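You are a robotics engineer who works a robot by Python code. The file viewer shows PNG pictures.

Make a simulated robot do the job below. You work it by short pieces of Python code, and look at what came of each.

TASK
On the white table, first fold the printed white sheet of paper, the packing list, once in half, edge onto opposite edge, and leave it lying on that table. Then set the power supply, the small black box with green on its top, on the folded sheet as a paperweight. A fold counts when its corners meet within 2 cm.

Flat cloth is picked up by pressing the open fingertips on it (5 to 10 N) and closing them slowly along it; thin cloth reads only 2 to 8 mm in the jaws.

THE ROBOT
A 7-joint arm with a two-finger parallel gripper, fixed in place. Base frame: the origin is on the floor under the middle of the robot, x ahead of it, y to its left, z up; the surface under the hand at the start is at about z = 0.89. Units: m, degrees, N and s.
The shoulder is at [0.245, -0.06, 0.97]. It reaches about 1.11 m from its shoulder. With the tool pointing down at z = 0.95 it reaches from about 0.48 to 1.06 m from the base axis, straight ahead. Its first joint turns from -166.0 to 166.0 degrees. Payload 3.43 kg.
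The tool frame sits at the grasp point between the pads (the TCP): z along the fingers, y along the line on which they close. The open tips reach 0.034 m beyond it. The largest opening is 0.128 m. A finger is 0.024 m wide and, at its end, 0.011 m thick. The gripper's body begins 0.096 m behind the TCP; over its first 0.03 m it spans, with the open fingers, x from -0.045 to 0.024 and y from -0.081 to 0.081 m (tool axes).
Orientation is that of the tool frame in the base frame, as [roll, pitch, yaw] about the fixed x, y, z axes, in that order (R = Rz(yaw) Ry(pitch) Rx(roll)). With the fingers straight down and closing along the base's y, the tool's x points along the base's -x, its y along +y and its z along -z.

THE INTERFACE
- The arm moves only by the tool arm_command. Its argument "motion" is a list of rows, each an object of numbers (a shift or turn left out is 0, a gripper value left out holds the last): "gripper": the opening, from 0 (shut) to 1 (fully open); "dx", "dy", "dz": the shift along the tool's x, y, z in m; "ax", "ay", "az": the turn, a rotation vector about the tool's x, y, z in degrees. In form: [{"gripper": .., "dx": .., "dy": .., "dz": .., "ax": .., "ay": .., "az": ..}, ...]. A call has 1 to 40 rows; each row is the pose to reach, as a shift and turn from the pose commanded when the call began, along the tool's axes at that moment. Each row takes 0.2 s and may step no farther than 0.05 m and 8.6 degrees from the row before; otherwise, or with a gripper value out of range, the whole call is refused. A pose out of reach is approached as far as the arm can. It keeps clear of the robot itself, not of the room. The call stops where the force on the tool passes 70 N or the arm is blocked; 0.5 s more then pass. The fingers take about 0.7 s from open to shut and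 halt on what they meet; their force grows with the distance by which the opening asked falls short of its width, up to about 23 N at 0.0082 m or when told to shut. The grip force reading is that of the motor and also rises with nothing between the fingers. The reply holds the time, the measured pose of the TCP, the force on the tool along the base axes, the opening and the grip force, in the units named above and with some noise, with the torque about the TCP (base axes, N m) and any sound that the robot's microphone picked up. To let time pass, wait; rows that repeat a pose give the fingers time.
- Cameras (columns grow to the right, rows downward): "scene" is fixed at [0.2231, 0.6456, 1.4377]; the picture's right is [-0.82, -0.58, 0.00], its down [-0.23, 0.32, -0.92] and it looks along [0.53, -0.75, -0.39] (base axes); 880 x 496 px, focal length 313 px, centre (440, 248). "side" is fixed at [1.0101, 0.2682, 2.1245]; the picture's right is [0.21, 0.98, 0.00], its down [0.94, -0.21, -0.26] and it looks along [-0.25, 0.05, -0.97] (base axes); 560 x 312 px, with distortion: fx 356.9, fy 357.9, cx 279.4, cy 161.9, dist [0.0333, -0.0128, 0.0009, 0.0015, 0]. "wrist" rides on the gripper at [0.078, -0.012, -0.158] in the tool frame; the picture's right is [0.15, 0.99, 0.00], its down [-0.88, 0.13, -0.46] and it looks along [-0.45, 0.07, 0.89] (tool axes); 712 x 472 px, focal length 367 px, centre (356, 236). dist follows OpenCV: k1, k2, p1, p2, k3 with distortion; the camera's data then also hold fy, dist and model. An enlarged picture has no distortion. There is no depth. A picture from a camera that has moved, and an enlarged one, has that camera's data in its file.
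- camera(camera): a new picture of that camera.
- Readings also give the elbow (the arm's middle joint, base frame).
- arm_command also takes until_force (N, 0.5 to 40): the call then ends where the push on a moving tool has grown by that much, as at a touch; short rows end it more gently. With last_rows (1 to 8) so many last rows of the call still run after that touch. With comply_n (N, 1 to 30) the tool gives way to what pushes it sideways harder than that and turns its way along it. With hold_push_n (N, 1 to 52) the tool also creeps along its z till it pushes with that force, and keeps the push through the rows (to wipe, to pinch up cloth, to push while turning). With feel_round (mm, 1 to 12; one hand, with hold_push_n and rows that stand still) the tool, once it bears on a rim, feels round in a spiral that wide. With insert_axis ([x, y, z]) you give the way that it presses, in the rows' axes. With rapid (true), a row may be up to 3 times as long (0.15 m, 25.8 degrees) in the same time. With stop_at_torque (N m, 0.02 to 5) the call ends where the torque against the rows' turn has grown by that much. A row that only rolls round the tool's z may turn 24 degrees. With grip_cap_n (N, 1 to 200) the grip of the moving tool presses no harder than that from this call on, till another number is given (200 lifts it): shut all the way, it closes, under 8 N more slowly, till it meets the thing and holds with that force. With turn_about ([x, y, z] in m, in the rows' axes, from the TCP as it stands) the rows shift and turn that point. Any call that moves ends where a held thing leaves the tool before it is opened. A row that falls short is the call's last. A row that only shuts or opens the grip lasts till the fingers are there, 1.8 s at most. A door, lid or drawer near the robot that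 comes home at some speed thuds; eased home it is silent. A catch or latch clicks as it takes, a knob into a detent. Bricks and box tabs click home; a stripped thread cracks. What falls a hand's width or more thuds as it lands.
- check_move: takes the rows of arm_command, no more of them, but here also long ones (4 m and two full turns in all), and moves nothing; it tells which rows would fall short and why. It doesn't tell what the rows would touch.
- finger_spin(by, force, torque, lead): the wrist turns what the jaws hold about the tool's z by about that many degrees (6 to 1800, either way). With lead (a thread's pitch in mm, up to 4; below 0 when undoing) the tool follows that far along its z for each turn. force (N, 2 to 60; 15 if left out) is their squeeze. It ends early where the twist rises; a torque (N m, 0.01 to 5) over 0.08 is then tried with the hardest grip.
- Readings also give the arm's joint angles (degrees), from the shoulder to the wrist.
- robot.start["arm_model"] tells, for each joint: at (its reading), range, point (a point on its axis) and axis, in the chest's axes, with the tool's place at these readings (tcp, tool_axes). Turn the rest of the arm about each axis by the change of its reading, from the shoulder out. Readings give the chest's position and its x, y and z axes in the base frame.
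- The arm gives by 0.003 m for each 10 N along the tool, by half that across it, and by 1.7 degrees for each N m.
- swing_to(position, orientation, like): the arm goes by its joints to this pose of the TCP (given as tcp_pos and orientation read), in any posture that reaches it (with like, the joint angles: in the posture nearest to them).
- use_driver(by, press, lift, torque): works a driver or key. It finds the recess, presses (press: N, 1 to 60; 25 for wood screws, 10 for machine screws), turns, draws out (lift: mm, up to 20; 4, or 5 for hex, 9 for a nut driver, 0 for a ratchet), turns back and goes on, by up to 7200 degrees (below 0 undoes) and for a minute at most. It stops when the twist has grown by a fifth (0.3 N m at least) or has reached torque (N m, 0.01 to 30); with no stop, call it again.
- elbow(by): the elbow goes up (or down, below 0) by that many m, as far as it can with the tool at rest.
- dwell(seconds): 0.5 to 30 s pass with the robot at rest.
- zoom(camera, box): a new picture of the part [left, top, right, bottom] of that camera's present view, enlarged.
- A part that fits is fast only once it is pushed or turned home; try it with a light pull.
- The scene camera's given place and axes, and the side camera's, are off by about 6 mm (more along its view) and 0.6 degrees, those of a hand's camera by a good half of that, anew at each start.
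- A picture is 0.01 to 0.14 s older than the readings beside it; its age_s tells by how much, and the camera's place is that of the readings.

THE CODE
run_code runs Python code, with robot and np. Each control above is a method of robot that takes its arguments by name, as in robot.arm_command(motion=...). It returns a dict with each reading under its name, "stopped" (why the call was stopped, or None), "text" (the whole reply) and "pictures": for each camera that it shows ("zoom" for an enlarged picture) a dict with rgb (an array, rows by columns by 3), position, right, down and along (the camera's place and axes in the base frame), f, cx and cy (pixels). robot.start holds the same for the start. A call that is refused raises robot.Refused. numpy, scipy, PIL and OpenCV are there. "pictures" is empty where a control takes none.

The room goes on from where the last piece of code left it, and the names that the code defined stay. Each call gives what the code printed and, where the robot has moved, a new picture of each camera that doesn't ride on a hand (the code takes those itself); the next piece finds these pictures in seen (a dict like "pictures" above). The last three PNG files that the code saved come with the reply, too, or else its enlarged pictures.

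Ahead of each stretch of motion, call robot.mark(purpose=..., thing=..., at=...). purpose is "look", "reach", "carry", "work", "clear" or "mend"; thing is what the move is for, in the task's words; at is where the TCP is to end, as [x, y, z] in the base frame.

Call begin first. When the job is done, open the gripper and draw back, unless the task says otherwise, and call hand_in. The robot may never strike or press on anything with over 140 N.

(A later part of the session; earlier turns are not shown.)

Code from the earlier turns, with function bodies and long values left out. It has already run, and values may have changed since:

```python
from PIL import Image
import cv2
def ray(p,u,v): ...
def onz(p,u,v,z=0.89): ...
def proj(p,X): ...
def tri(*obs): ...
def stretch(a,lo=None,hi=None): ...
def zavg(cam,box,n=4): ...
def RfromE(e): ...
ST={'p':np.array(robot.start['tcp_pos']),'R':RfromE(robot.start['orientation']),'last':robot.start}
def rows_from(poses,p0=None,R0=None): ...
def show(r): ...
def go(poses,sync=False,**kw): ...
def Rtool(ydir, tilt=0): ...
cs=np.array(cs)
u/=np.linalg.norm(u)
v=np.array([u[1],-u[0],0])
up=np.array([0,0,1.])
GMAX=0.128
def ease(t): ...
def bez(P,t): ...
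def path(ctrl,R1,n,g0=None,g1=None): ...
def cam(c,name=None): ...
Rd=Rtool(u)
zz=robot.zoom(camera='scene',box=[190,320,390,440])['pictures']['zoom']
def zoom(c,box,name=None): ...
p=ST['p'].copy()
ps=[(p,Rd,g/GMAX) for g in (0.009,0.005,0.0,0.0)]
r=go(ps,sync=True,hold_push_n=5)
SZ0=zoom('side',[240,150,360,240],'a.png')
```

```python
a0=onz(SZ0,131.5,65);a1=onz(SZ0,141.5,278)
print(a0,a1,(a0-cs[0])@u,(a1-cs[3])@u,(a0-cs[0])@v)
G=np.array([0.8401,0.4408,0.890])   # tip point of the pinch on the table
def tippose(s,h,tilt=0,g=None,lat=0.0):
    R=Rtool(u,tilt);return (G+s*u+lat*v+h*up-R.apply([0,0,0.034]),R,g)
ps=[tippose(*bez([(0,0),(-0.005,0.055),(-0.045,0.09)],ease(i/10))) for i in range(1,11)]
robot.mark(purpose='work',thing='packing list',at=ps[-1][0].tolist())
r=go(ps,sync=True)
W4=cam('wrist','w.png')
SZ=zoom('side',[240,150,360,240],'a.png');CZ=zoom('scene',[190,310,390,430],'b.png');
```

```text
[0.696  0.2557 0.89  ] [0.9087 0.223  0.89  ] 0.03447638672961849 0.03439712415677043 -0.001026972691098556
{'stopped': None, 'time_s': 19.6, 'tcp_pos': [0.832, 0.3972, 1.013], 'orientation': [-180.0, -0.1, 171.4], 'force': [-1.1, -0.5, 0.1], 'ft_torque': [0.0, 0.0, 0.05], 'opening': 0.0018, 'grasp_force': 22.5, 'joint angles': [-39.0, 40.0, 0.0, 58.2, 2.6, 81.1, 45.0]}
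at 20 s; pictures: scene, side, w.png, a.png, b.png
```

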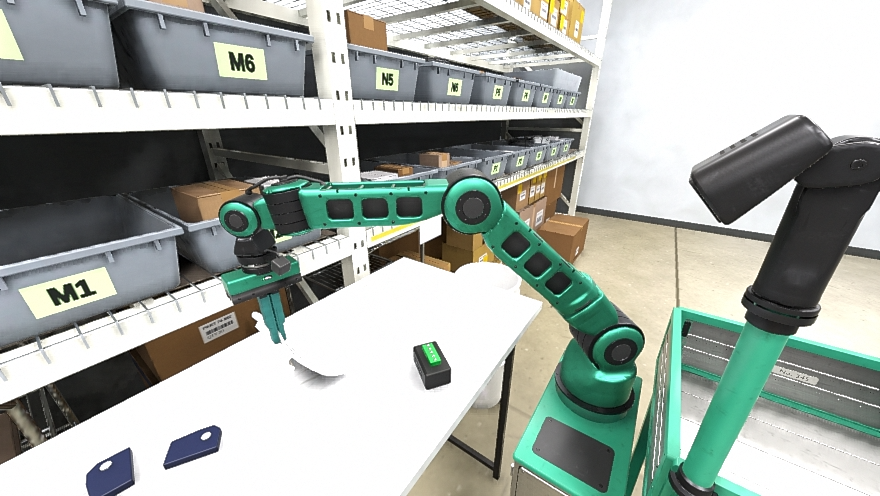

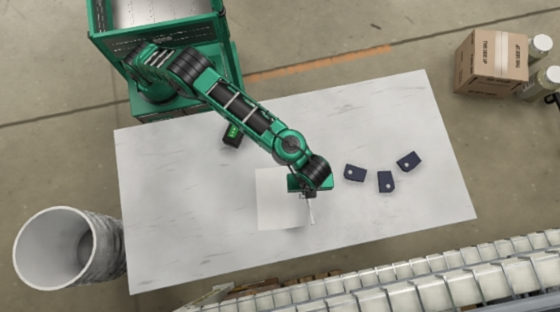

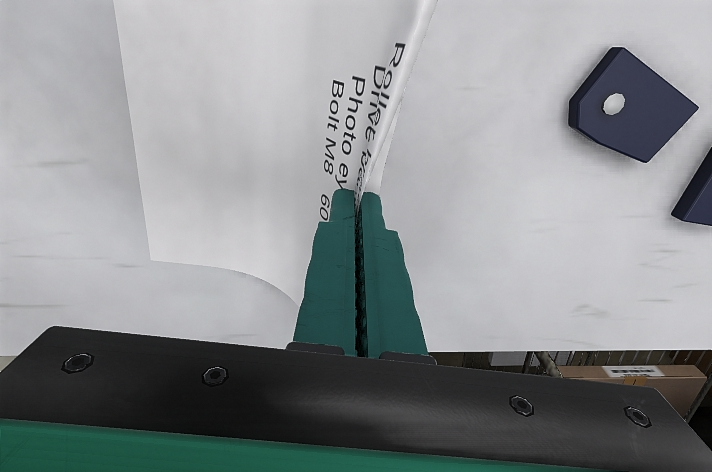

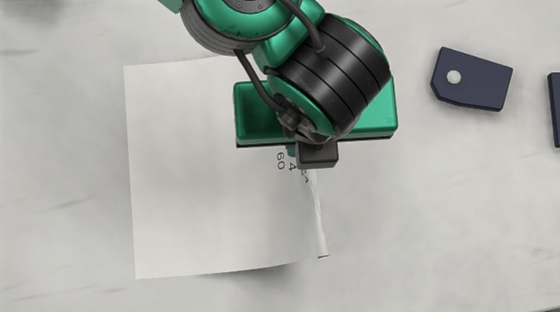

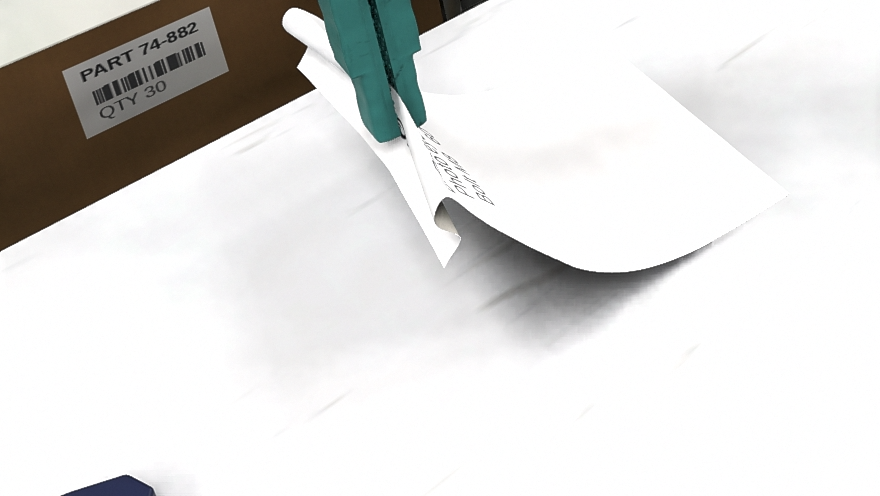

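```python
def onplane(p,uu,vv,P0,n):
    o,d=ray(p,uu,vv);return o+d*((P0-o)@n)/(d@n)
def sv(X): return np.array([(X-G)@u,(X-G)@v,X[2]-G[2]])
print('A corners side',sv(onz(SZ,123,66)),sv(onz(SZ,136,279)),'before',sv(a0),sv(a1))
print('A near scene',sv(onz(CZ,787,196)),'A far wrist',sv(onz(W4,150.5,260)))
P0=onz(CZ,787,196)
pts=[(787,196),(750,219),(712,241),(690,252),(660,264),(635,271),(610,272),(585,270),(560,262),(530,247),(500,229),(470,210),(455,200),(445,197),(436,204),(434,216),(442,228),(456,234),(461,239),(453,253),(445,267)]
prof=np.array([sv(onplane(CZ,*q,P0,v)) for q in pts]);print(prof)
print(np.cumsum(np.linalg.norm(np.diff(prof,axis=0),axis=1)))
zoom('scene',[240,300,330,380],'a.png');zoom('wrist',[300,0,500,240],'b.png');
```

```text
A corners side [-0.2134 -0.1141  0.    ] [-0.2104  0.1013  0.    ] before [-0.2047 -0.1146  0.    ] [-0.205   0.1006  0.    ]
A near scene [-0.2096 -0.1077  0.    ] A far wrist [-0.2119  0.1142  0.    ]
[[-0.2096 -0.1077 -0.    ]
 [-0.1838 -0.1077 -0.0001]
 [-0.1587 -0.1077  0.0008]
 [-0.1448 -0.1077  0.0025]
 [-0.1267 -0.1077  0.0067]
 [-0.1125 -0.1077  0.0121]
 [-0.0992 -0.1077  0.021 ]
 [-0.0867 -0.1077  0.0315]
 [-0.0752 -0.1077  0.0452]
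 [-0.0625 -0.1077  0.0641]
 [-0.0506 -0.1077  0.0839]
 [-0.0395 -0.1077  0.1032]
 [-0.0342 -0.1077  0.1128]
 [-0.0303 -0.1077  0.1171]
 [-0.0259 -0.1077  0.1159]
 [-0.0239 -0.1077  0.1101]
 [-0.026  -0.1077  0.1014]
 [-0.0312 -0.1077  0.0942]
 [-0.0328 -0.1077  0.09  ]
 [-0.0281 -0.1077  0.0847]
 [-0.0233 -0.1077  0.0794]]
[0.0257 0.0509 0.0649 0.0834 0.0987 0.1147 0.131  0.1489 0.1717 0.1947
 0.2171 0.228  0.2338 0.2384 0.2445 0.2534 0.2623 0.2668 0.274  0.2811]
at 20 s; pictures: a.png, b.png
```

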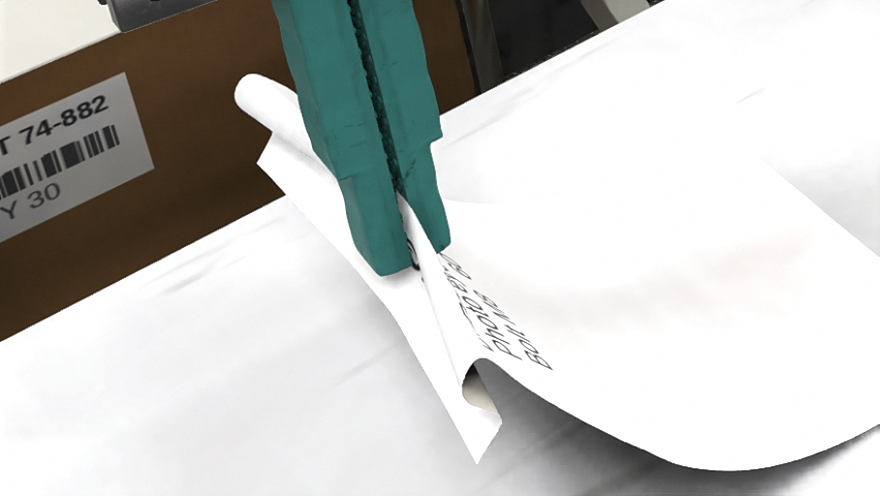

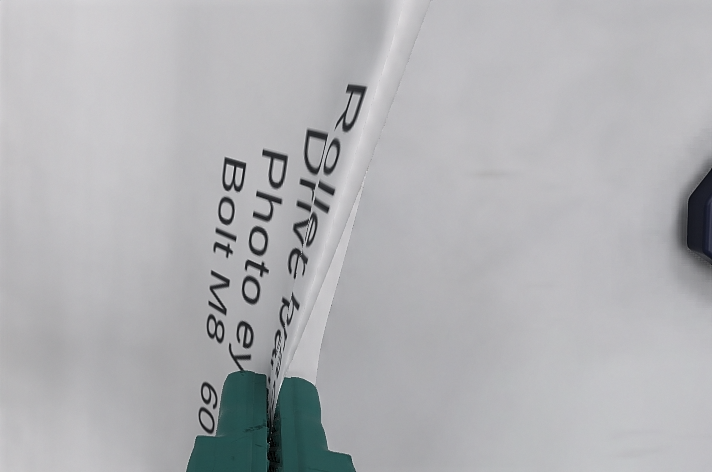

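```python
from scipy.integrate import solve_ivp
from scipy.optimize import least_squares
P2=prof[:12][:,[0,2]]
def shape(Lb,s0,V0,H):
    # forces in units of weight per length (m). V(s)= s - V0 upward pull on the lower part; H = compression
    def f(s,y):
        th,k,x,z=y
        return [k,(-(s-V0)*np.cos(th)-H*np.sin(th))/Lb**3,np.cos(th),np.sin(th)]
    S=np.linspace(0,0.23-s0,400)
    y=solve_ivp(f,(0,S[-1]),[0,0,P2[0,0]+s0,0],t_eval=S,rtol=1e-8,atol=1e-10).y
    return y
for mu in (0,0.2,0.3,0.4,0.5,0.7,1.0):
    def res(q):
        y=shape(q[0],q[1],q[2],mu*(q[1]+q[2]))
        X=np.r_[P2[0,0],y[2]];Z=np.r_[0,y[3]];T=np.r_[0,y[0]]
        out=[]
        for p_ in P2:
            i=np.argmin((X-p_[0])**2+(Z-p_[1])**2)
            out.append(-(p_[0]-X[i])*np.sin(T[i])+(p_[1]-Z[i])*np.cos(T[i]))
        return np.array(out)*1000
    s=least_squares(res,[0.06,0.03,0.06],bounds=([0.01,0,0],[0.2,0.1,0.3]),x_scale=0.01)
    print(mu,s.x,np.sqrt(np.mean(s.fun**2)))
```

```text
0 [0.0627 0.0279 0.0707] 0.24823985775308144
0.2 [0.0681 0.027  0.0846] 0.24037201329058802
0.3 [0.0709 0.0266 0.0929] 0.2375361570919243
0.4 [0.074  0.0262 0.1024] 0.23542160183467986
0.5 [0.0773 0.0258 0.1134] 0.23372013506572079
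0.7 [0.0846 0.0251 0.1416] 0.23173581930059436
1.0 [0.0992 0.0242 0.2129] 0.23094271762388457
at 20 s; pictures: none, as the robot has not moved
```

```python
ps=[tippose(*bez([(-0.045,0.09),(-0.012,0.055),(-0.008,0.002)],ease(i/9))) for i in range(1,10)]
robot.mark(purpose='mend',thing='packing list',at=tippose(-0.008,0)[0].tolist())
r=go(ps,sync=True)
p=ST['p'].copy()
ps=[(p,Rd,None)]*3+[(p,Rd,g/GMAX) for g in (0.008,0.013,0.018,0.023,0.028,0.033)]
r=go(ps,sync=True,hold_push_n=5)
W5=cam('wrist','w.png')
SZ=zoom('side',[240,150,360,240],'a.png');CZ=zoom('scene',[190,320,390,440],'b.png');
```

```text
{'stopped': None, 'time_s': 21.7, 'tcp_pos': [0.8392, 0.4325, 0.9256], 'orientation': [-180.0, -0.1, 171.4], 'force': [-0.2, 0.2, 0.2], 'ft_torque': [0.01, 0.01, -0.03], 'opening': 0.0018, 'grasp_force': 22.7, 'joint angles': [-40.4, 46.4, 0.9, 58.9, 4.0, 74.1, 45.7]}
{'stopped': None, 'time_s': 39.3, 'tcp_pos': [0.8403, 0.4314, 0.9253], 'orientation': [-179.9, -0.1, 171.3], 'force': [-0.7, -0.2, 2.8], 'ft_torque': [0.0, -0.01, 0.04], 'opening': 0.0331, 'grasp_force': 0.1, 'joint angles': [-40.3, 46.5, 1.0, 58.7, 4.1, 74.3, 45.7]}
at 39 s; pictures: scene, side, w.png, a.png, b.png
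```

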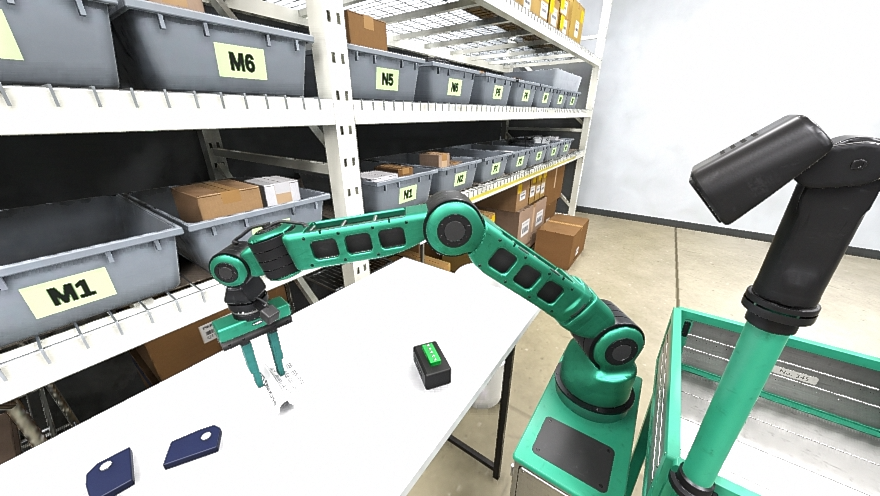

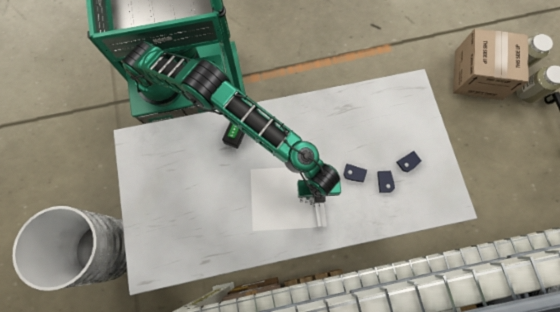

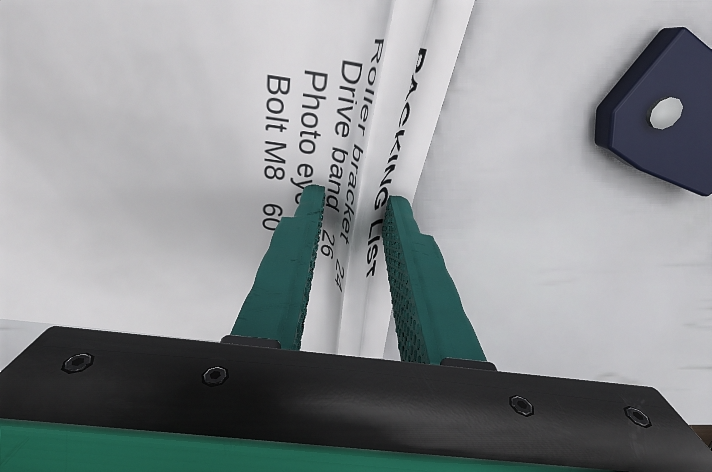

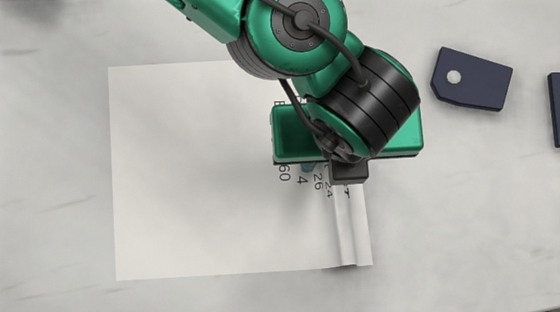

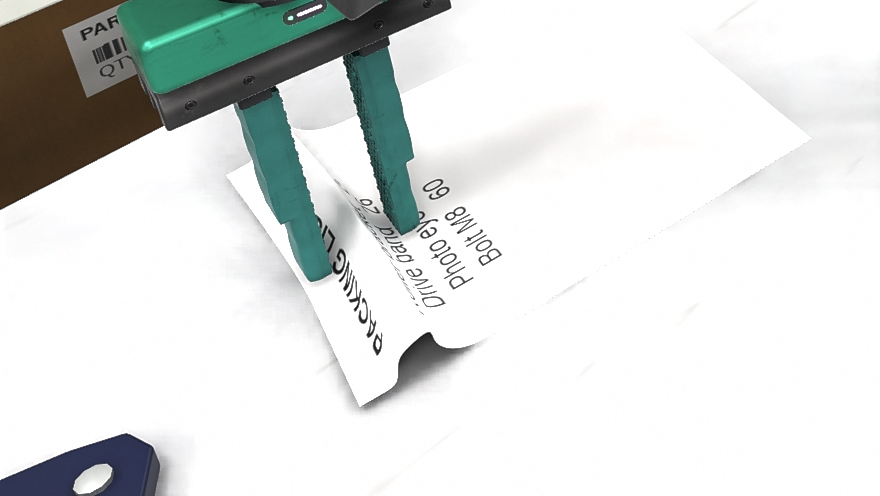

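```python
print(r['text'])
CZ2=zoom('scene',[262,388,312,422],'a.png');zoom('wrist',[300,0,500,240],'b.png');
```

```text
time_s: 39.3
tcp_pos: [0.8403, 0.4314, 0.9253]
orientation: [-179.9, -0.1, 171.3]
force: [-0.7, -0.2, 2.8]
mean force: [-0.06, -0.14, 3.64]
ft_torque: [0.0, -0.01, 0.04]
opening: 0.0331
grasp_force: 0.1
joint angles: [-40.3, 46.5, 1.0, 58.7, 4.1, 74.3, 45.7]
elbow: [0.5181, 0.1736, 1.2523]
joints allow a turn about the tool's z of: [200.0, -300.0]
chest position: [0.2588, -0.0008, 0.9666]
chest axes: [[0.9999, 0.0, -0.0137], [0.0, 1.0, 0.0], [0.0137, 0.0, 0.9999]]
at 39 s; pictures: a.png, b.png
```

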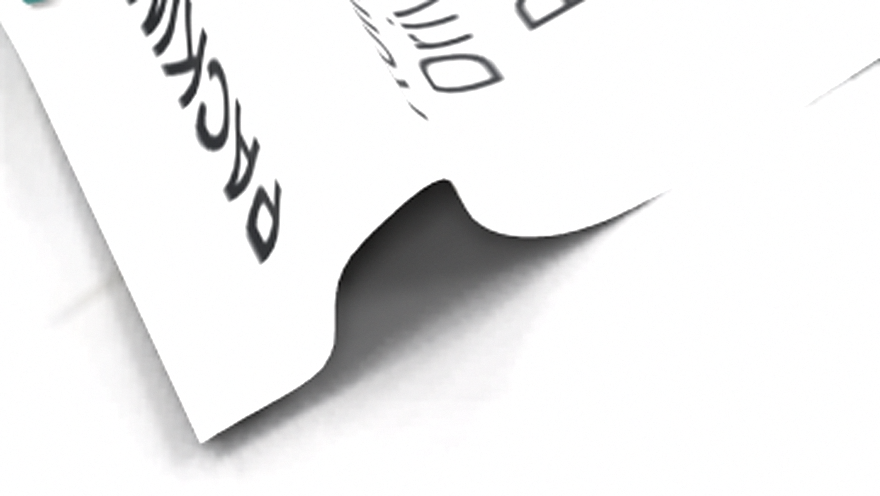

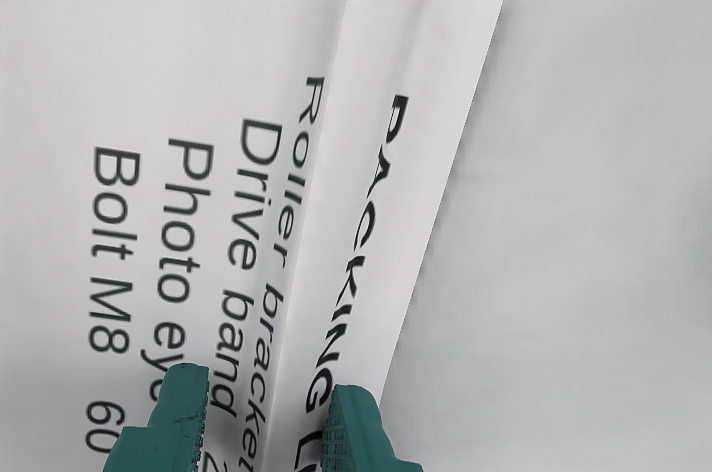

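```python
P0=onz(CZ,811,139)
pts=[(200,443),(260,410),(320,374),(333,350),(336,320),(338,280),(352,253),(400,210),(445,179),(460,202),(480,227),(520,237),(570,233),(620,215),(667,191)]
pr=np.array([sv(onplane(CZ2,*q,P0,v)) for q in pts]);d=np.diff(pr,axis=0)
print(np.c_[pr[1:,[0,2]],np.cumsum(np.linalg.norm(d,axis=1)),np.degrees(np.arctan2(d[:,2],-d[:,0]))]);print(pr[0],sv(P0))
p=ST['p']-0.0014*up
ps=[(p,Rd,None)]+[(p,Rd,g/GMAX) for g in (0.040,0.047,0.054,0.061,0.068,0.074)]
r=go(ps,sync=True)
W5=cam('wrist','w.png')
SZ=zoom('side',[240,150,360,240],'a.png');CZ=zoom('scene',[190,320,390,440],'b.png');
```

```text
[[  0.0222   0.0052   0.0075  -4.4206]
 [  0.0145   0.005    0.0153  -0.784 ]
 [  0.0123   0.0076   0.0187  49.6831]
 [  0.011    0.0122   0.0234  74.3146]
 [  0.0095   0.0184   0.0298  76.7048]
 [  0.0071   0.0214   0.0337  51.1184]
 [  0.0003   0.0237   0.0408  18.8908]
 [ -0.0058   0.0244   0.047    6.3935]
 [ -0.0068   0.0192   0.0523 -78.6396]
 [ -0.0084   0.0132   0.0585 -75.4026]
 [ -0.0129   0.0075   0.0657 -51.9209]
 [ -0.019    0.0031   0.0733 -35.788 ]
 [ -0.0257   0.0009   0.0803 -17.7472]
 [ -0.0323   0.0001   0.087   -7.2039]]
[ 0.0297 -0.107   0.0057] [-0.2274 -0.107   0.    ]
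{'stopped': None, 'time_s': 46.6, 'tcp_pos': [0.8399, 0.4312, 0.9252], 'orientation': [-179.9, 0.0, 171.3], 'force': [0.0, -0.8, 3.8], 'ft_torque': [-0.03, 0.02, 0.02], 'opening': 0.073, 'grasp_force': 0.0, 'joint angles': [-40.4, 46.4, 0.9, 58.9, 4.2, 74.1, 45.7]}
at 47 s; pictures: scene, side, w.png, a.png, b.png
```

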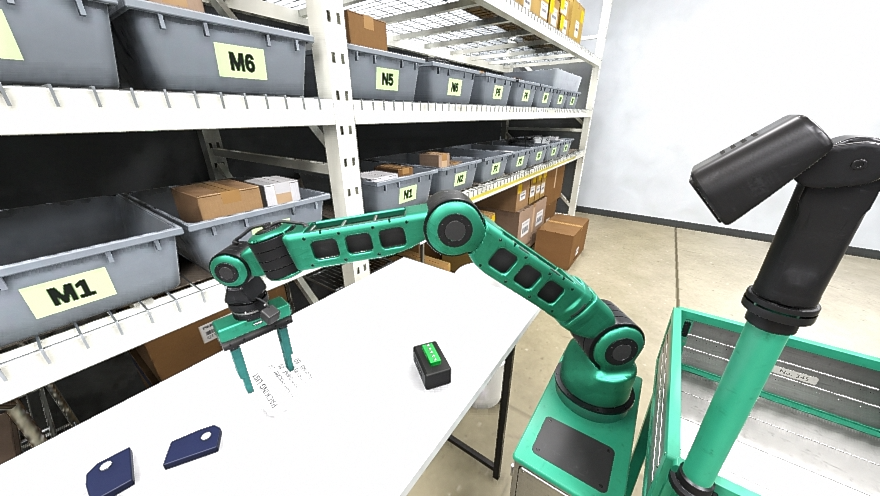

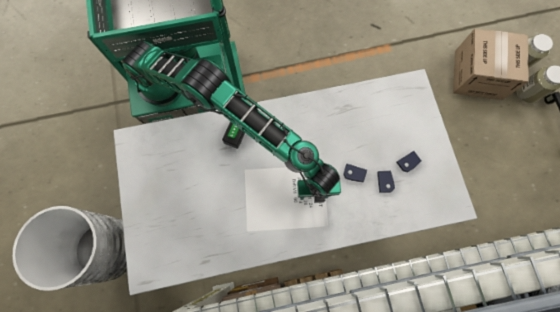

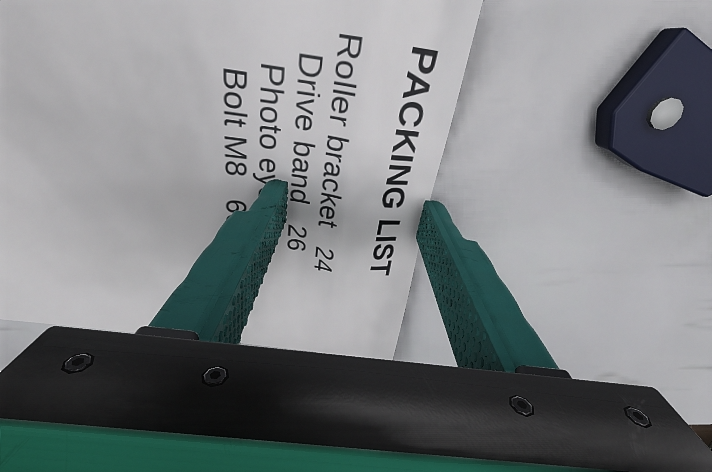

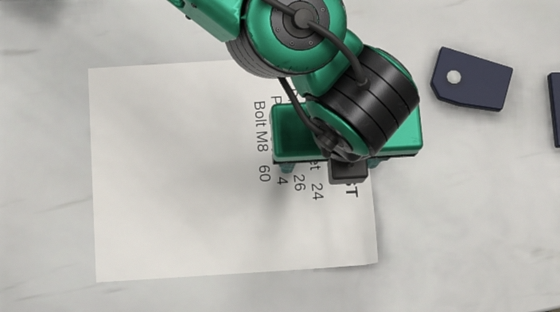

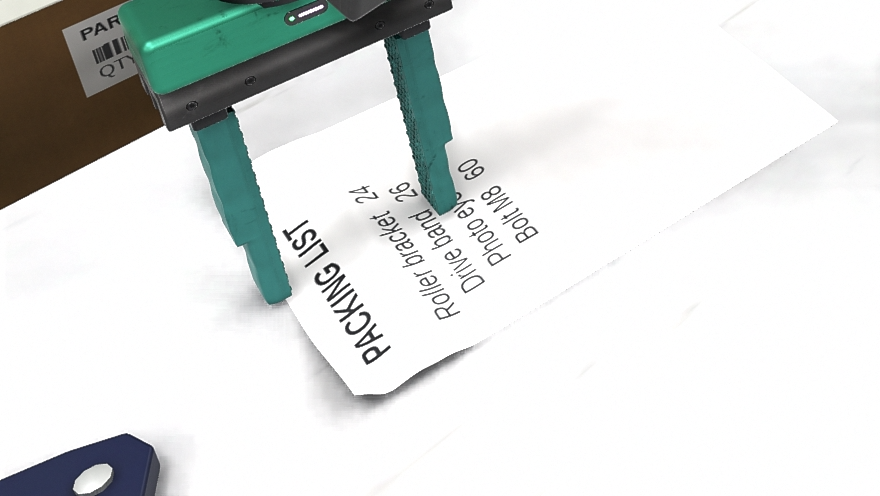

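```python
aa=[sv(onz(SZ,88,68.5)),sv(onz(SZ,96,282)),sv(onz(CZ,837,121))];print(aa)
sA=(aa[0][0]+aa[1][0])/2+0.0012
sM=sA+0.1397;print(sA,sM)
s0=sv(ST['p'])[0]
ps=[tippose(*bez([(s0,0.001),(s0,0.05),(sM,0.05),(sM,0.015)],ease(i/10)),g=(0.070/GMAX if i>3 else None)) for i in range(1,11)]
robot.mark(purpose='reach',thing='packing list',at=tippose(sM,0)[0].tolist())
ST['p']=ST['p']-0.0012*up
r=go(ps,sync=True)
W6=cam('wrist','w.png')
SZ=zoom('side',[240,150,360,240],'a.png');CZ=zoom('scene',[190,320,390,440],'b.png');
print(sv(ST['p']))
```

```text
[array([-0.2492, -0.1137,  0.    ]), array([-0.2496,  0.1017,  0.    ]), array([-0.2478, -0.1056,  0.    ])]
-0.2482290136604444 -0.1085290136604444
{'stopped': None, 'time_s': 48.9, 'tcp_pos': [0.8246, 0.3332, 0.9387], 'orientation': [-179.9, -0.1, 171.3], 'force': [0.7, -0.6, 0.2], 'ft_torque': [-0.04, 0.0, 0.03], 'opening': 0.0698, 'grasp_force': 0.2, 'joint angles': [-34.6, 35.5, 1.0, 77.2, 2.4, 66.8, 41.9]}
[-0.1087  0.0009  0.0487]
at 49 s; pictures: scene, side, w.png, a.png, b.png
```

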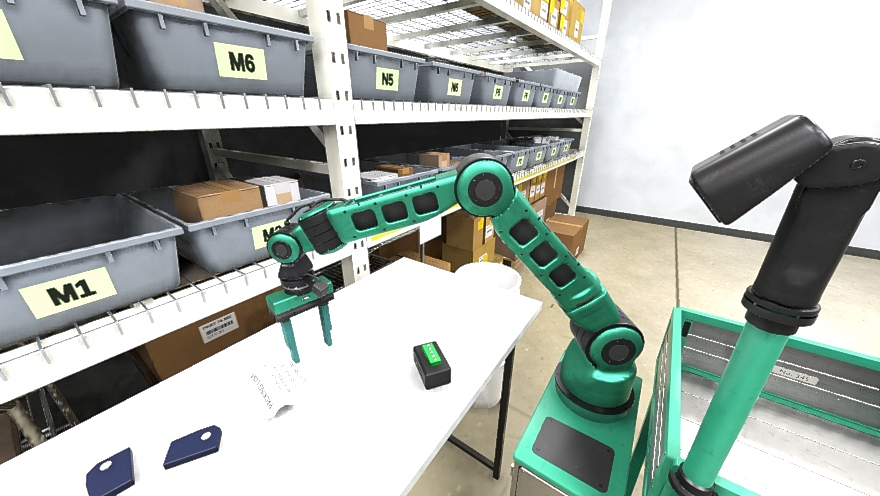

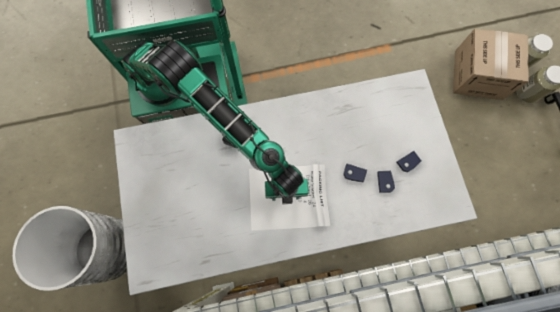

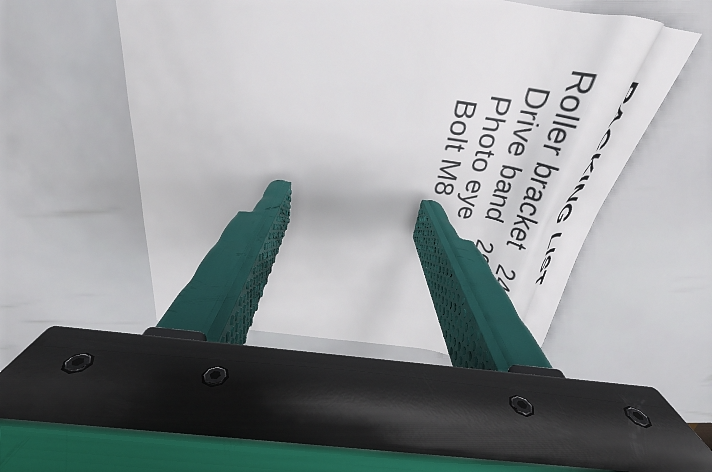

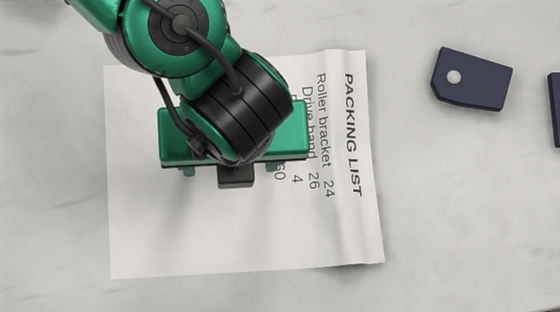

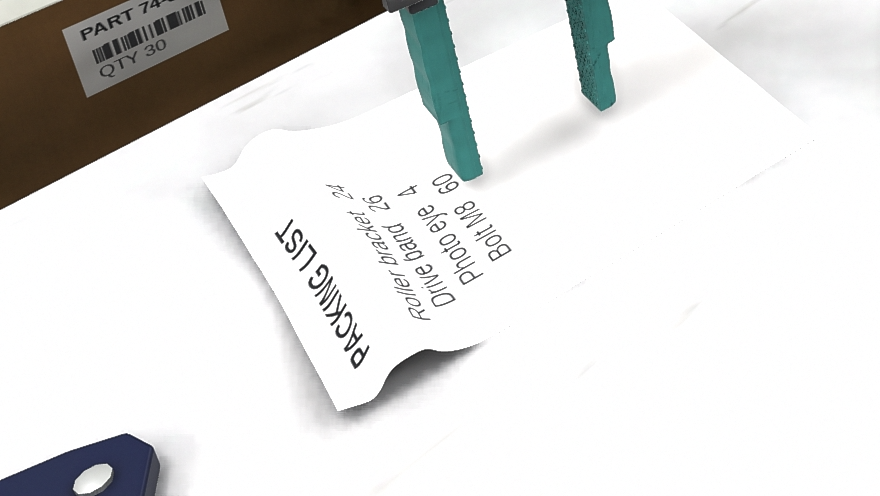

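```python
aa=[sv(onz(SZ,103,66)),sv(onz(SZ,111,279)),sv(onz(CZ,816,139))];print(aa)
print('B',sv(onz(SZ,365.5,50,0.895)),sv(onz(SZ,385,262,0.895)))
print('wrist A',sv(onz(W6,116.5,0)),sv(onz(W6,157,326)))
P0=onz(CZ,816,139)
pts=[(338,411),(355,407),(372,401),(380,391),(386,377),(394,367),(410,357),(428,349),(445,351),(465,348),(487,341)]
pr=np.array([sv(onplane(CZ,*q,P0,v)) for q in pts]);d=np.diff(pr,axis=0)
print(np.c_[pr[1:,[0,2]],np.cumsum(np.linalg.norm(d,axis=1)),np.degrees(np.arctan2(d[:,2],-d[:,0]))]);print(pr[0],sv(P0))
CZa=zavg('scene',[300,320,400,380]);Image.fromarray(stretch(CZa['rgb'],225,255)).save('a.png')
SZa=zavg('side',[240,160,340,235]);Image.fromarray(cv2.resize(stretch(SZa['rgb'],150,235),None,fx=2,fy=2,interpolation=cv2.INTER_CUBIC)).save('b.png')
```

```text
[array([-0.2338, -0.1154,  0.    ]), array([-0.2348,  0.0997,  0.    ]), array([-0.2294, -0.1092,  0.    ])]
B [ 0.0353 -0.114   0.005 ] [0.0338 0.1006 0.005 ]
wrist A [-0.2355 -0.0811  0.    ] [-0.2361  0.1187  0.    ]
[[  0.0318   0.0093   0.0076 -27.5606]
 [  0.0247   0.0068   0.0151 -19.0953]
 [  0.0206   0.0097   0.0202  34.6045]
 [  0.0167   0.0155   0.0272  56.4457]
 [  0.0125   0.0185   0.0323  34.683 ]
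 [  0.0051   0.0187   0.0397   1.6698]
 [ -0.0031   0.0171   0.048  -11.2495]
 [ -0.0098   0.0099   0.0578 -46.287 ]
 [ -0.0186   0.0045   0.0681 -31.6562]
 [ -0.0289   0.0007   0.0791 -20.6813]]
[ 0.0385 -0.1092  0.0128] [-0.2294 -0.1092  0.    ]
at 49 s; pictures: a.png, b.png
```

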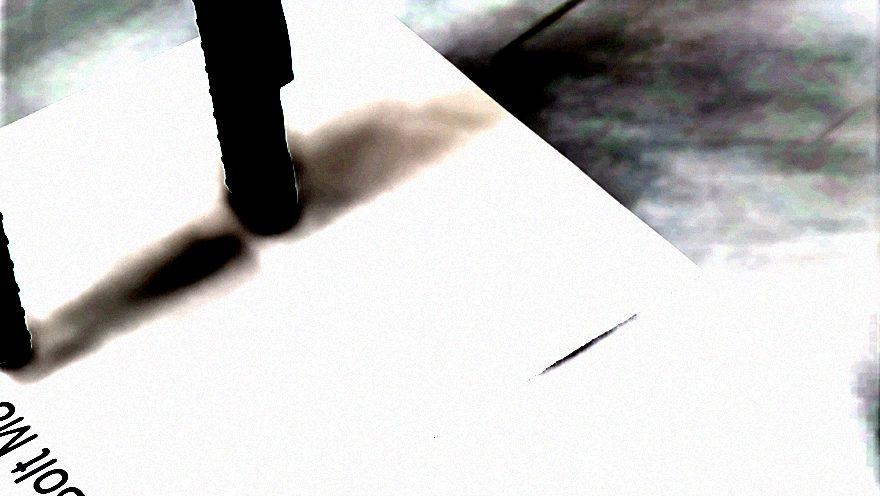

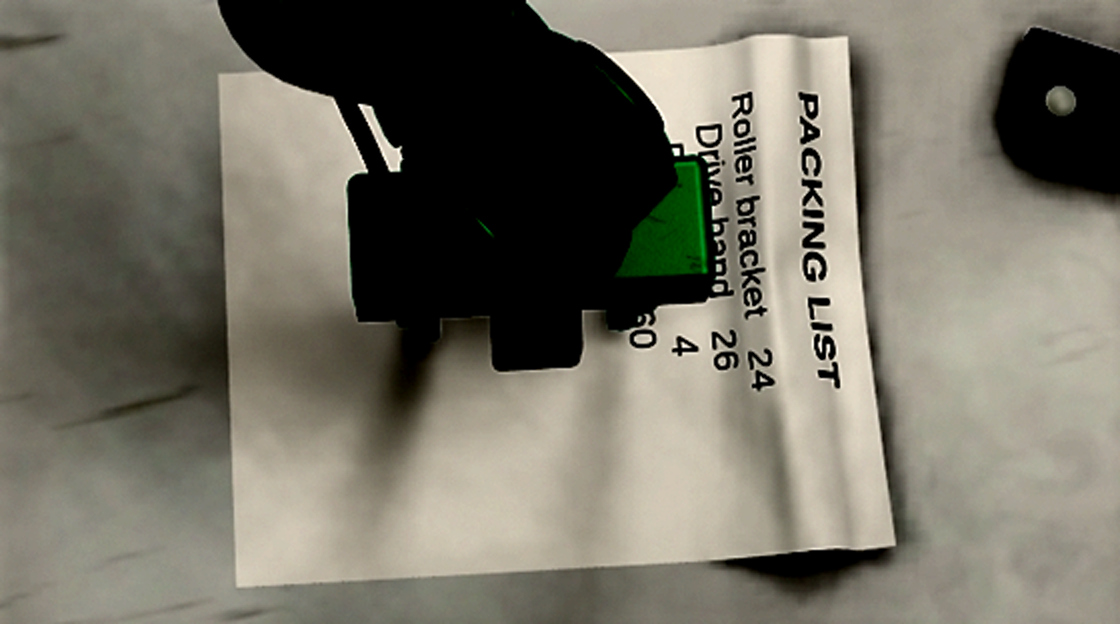

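```python
sM=-0.0940
robot.mark(purpose='reach',thing='packing list',at=tippose(sM,0)[0].tolist())
ps=[tippose(-0.105,0.013),tippose(-0.098,0.009),tippose(sM,0.004),tippose(sM,0.0015)]
r=go(ps,sync=True)
W7=cam('wrist');print('A wrist',sv(ST['p']))
Image.fromarray(W7['rgb']).save('a.png')
robot.mark(purpose='work',thing='packing list',at=tippose(sM,0)[0].tolist())
p=ST['p'].copy()
ps=[(p,Rd,None)]*4+[(p,Rd,g/GMAX) for g in np.arange(0.066,0.033,-0.004)]
r=go(ps,sync=True,hold_push_n=7)
W8=cam('wrist','w.png')
SZ=zoom('side',[240,150,360,240]);CZ=zoom('scene',[220,310,420,430],'b.png');
```

```text
{'stopped': None, 'time_s': 50.0, 'tcp_pos': [0.8242, 0.3486, 0.9247], 'orientation': [-179.9, 0.0, 171.3], 'force': [-0.5, 0.1, 3.1], 'ft_torque': [-0.02, 0.01, -0.04], 'opening': 0.0698, 'grasp_force': 0.1, 'joint angles': [-35.5, 37.2, 1.3, 75.9, 3.0, 66.2, 42.5]}
A wrist [-0.0935 -0.0018  0.0347]
{'stopped': None, 'time_s': 53.2, 'tcp_pos': [0.8242, 0.3485, 0.9247], 'orientation': [-179.9, 0.0, 171.3], 'force': [0.1, -1.2, 6.5], 'ft_torque': [-0.03, 0.04, 0.05], 'opening': 0.0335, 'grasp_force': 0.4, 'joint angles': [-35.5, 37.2, 1.3, 76.0, 3.1, 66.2, 42.4]}
at 53 s; pictures: scene, side, a.png, w.png, b.png
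```

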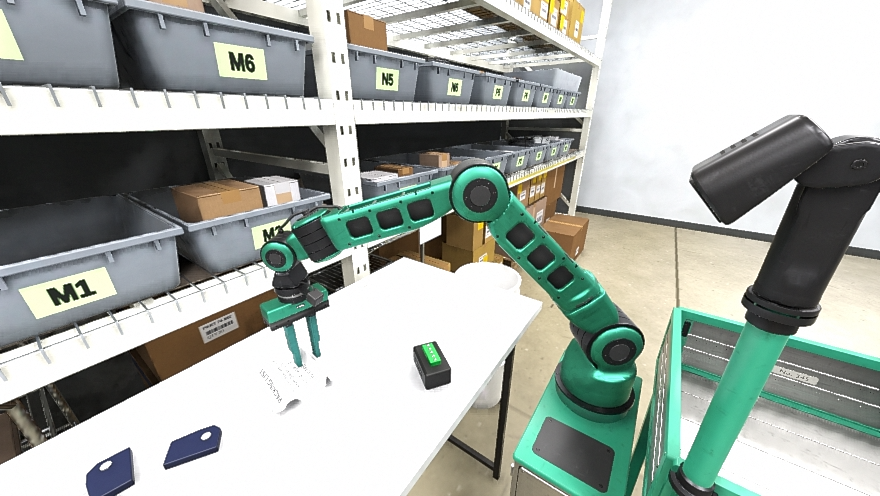

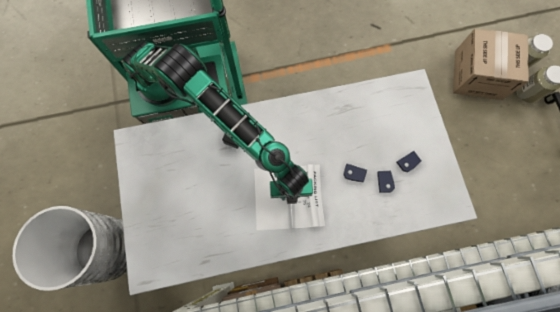

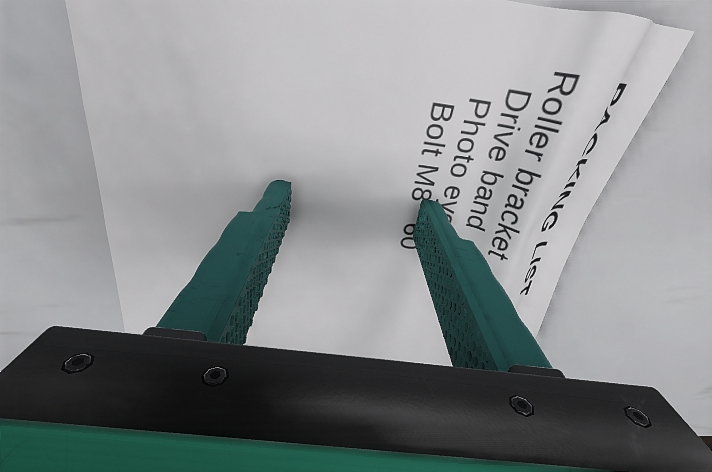

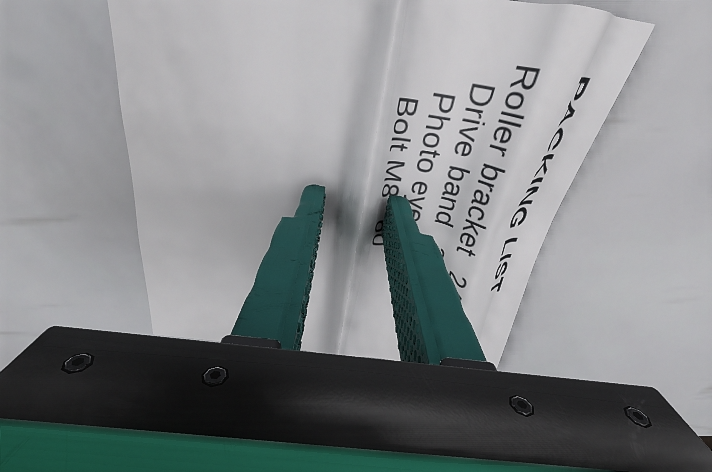

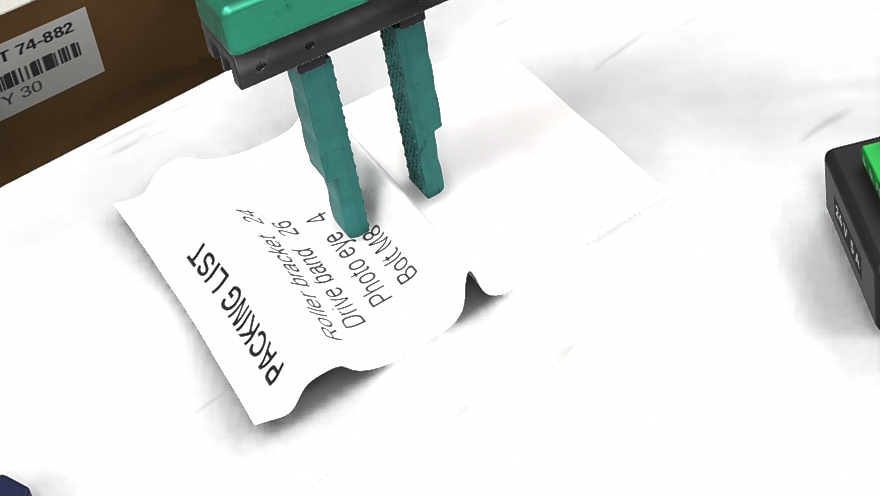

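```python
CZ2=zoom('scene',[305,364,355,396],'a.png')
P0=onz(CZ,662,199);print(sv(P0))
pts=[(430,342),(450,326),(462,310),(466,290),(468,277),(472,272),(477,279),(484,291),(495,295),(512,291),(540,275)]
pr=np.array([sv(onplane(CZ,*q,P0,v)) for q in pts]);d=np.diff(pr,axis=0)
print(np.c_[pr[1:,[0,2]],np.cumsum(np.linalg.norm(d,axis=1)),np.degrees(np.arctan2(d[:,2],-d[:,0]))]);print(pr[0],sv(P0))
zoom('wrist',[280,140,440,260],'b.png');Image.fromarray(SZ['rgb']).save('c.png')
```

```text
[-0.2077 -0.1093  0.    ]
[[ -0.0752   0.0024   0.0116  11.4403]
 [ -0.0827   0.0079   0.0208  35.784 ]
 [ -0.0867   0.0189   0.0325  70.368 ]
 [ -0.0889   0.0262   0.0402  73.0482]
 [ -0.0914   0.0278   0.0432  33.2062]
 [ -0.0933   0.0216   0.0497 -73.1639]
 [ -0.0957   0.0114   0.0602 -76.4441]
 [ -0.1011   0.0046   0.0689 -51.9541]
 [ -0.1105   0.0004   0.0791 -23.9391]
 [ -0.1273  -0.0004   0.0959  -2.8787]]
[-0.0639 -0.1093  0.0001] [-0.2077 -0.1093  0.    ]
at 53 s; pictures: a.png, b.png, c.png
```

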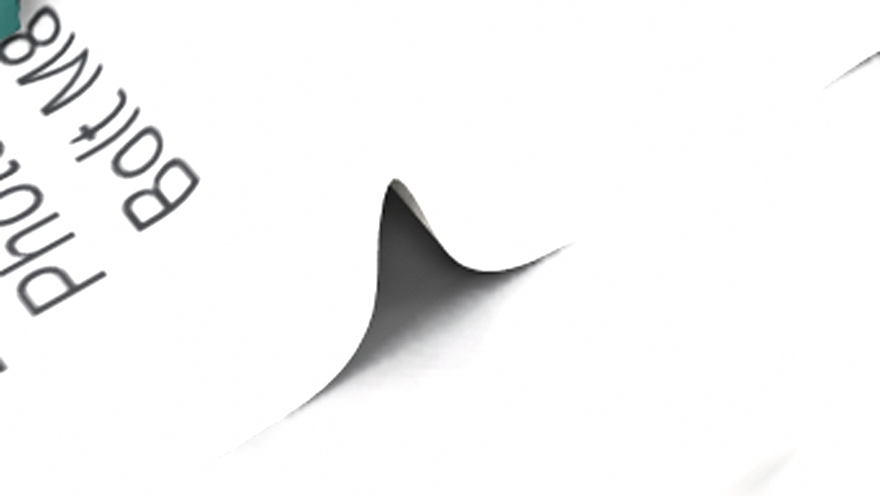

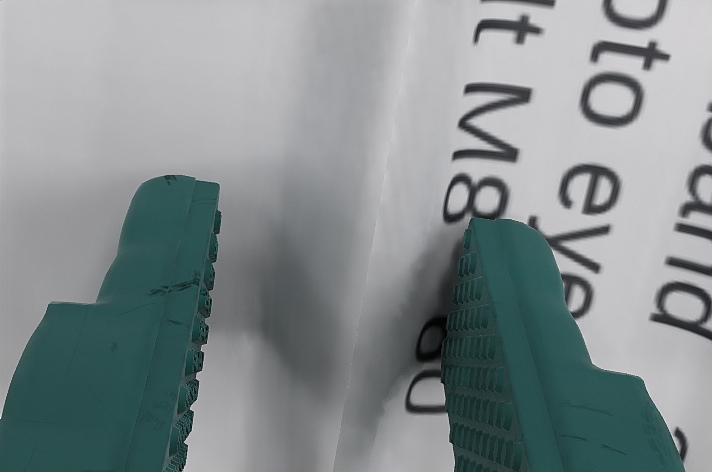

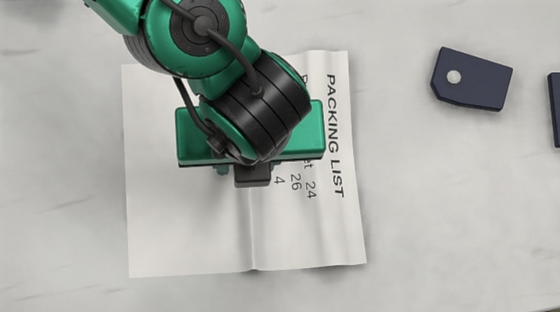

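```python
print(sv(onz(SZ,121,64)),sv(onz(SZ,129,277)))
sM=-0.0935;lat0=-0.0018
ST['p']=ST['p']-0.0018*up   # commanded pose lies a little deeper while pressing
ps=[tippose(sM,h,g=g/GMAX,lat=lat0) for h,g in [(-0.0008,0.029),(0.0015,0.025),(0.004,0.021)]]
r=go(ps,sync=True)
W8=cam('wrist','w.png')
CZ2=zoom('scene',[305,364,355,396],'a.png');CZ=zoom('scene',[220,310,420,430],'b.png');
```

```text
[-0.2153 -0.1163  0.    ] [-0.2172  0.0989  0.    ]
{'stopped': None, 'time_s': 54.2, 'tcp_pos': [0.8254, 0.348, 0.9272], 'orientation': [-179.9, 0.0, 171.3], 'force': [0.0, -0.2, 0.1], 'ft_torque': [-0.02, 0.0, -0.03], 'opening': 0.021, 'grasp_force': 0.1, 'joint angles': [-35.4, 37.0, 1.3, 76.0, 3.1, 66.4, 42.4]}
at 54 s; pictures: scene, side, w.png, a.png, b.png
```

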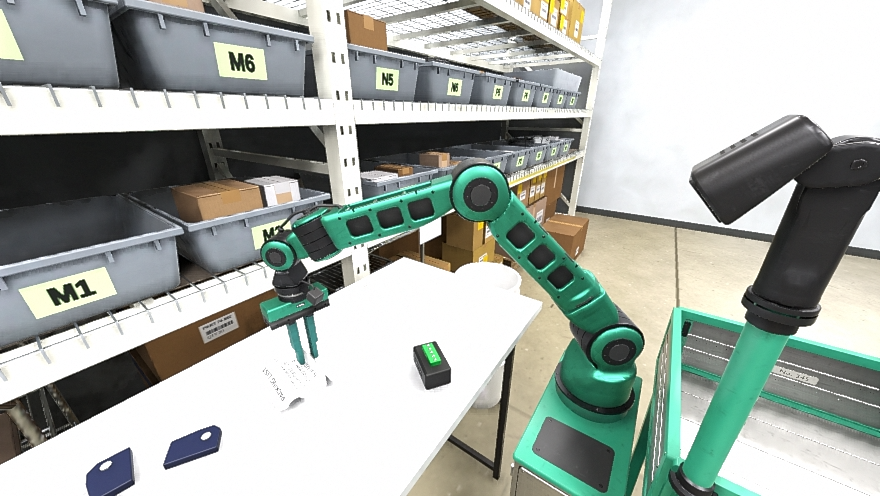

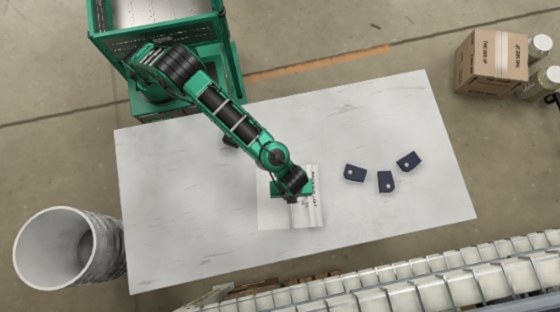

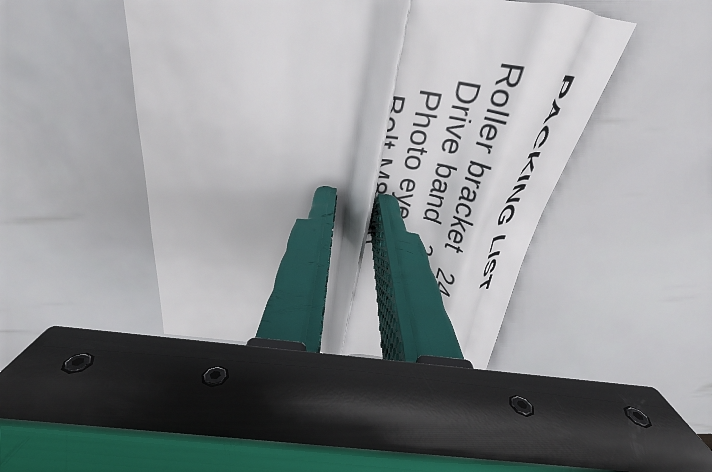

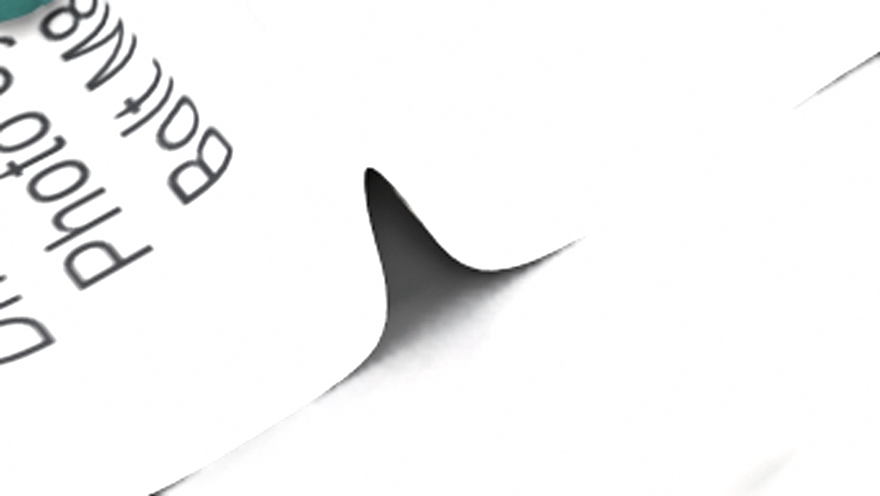

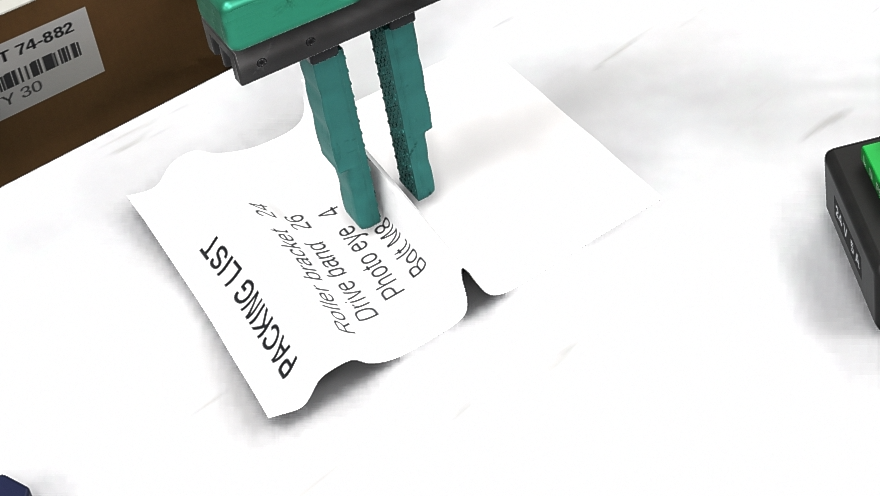

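```python
ps=[tippose(sM,h,g=g/GMAX,lat=lat0) for h,g in [(0.008,0.017),(0.011,0.013),(0.013,0.007),(0.014,0.0),(0.014,0.0)]]
r=go(ps,sync=True)
W8=cam('wrist','w.png')
CZ2=zoom('scene',[305,360,355,392],'a.png');CZ=zoom('scene',[220,310,420,430],'b.png');
```

```text
{'stopped': None, 'time_s': 56.1, 'tcp_pos': [0.8246, 0.3484, 0.9369], 'orientation': [179.7, 0.2, 171.3], 'force': [0.5, 0.4, -0.6], 'ft_torque': [-0.03, 0.02, 0.0], 'opening': 0.0019, 'grasp_force': 22.8, 'joint angles': [-35.4, 36.5, 1.5, 75.2, 3.1, 67.3, 42.4]}
at 56 s; pictures: scene, side, w.png, a.png, b.png
```

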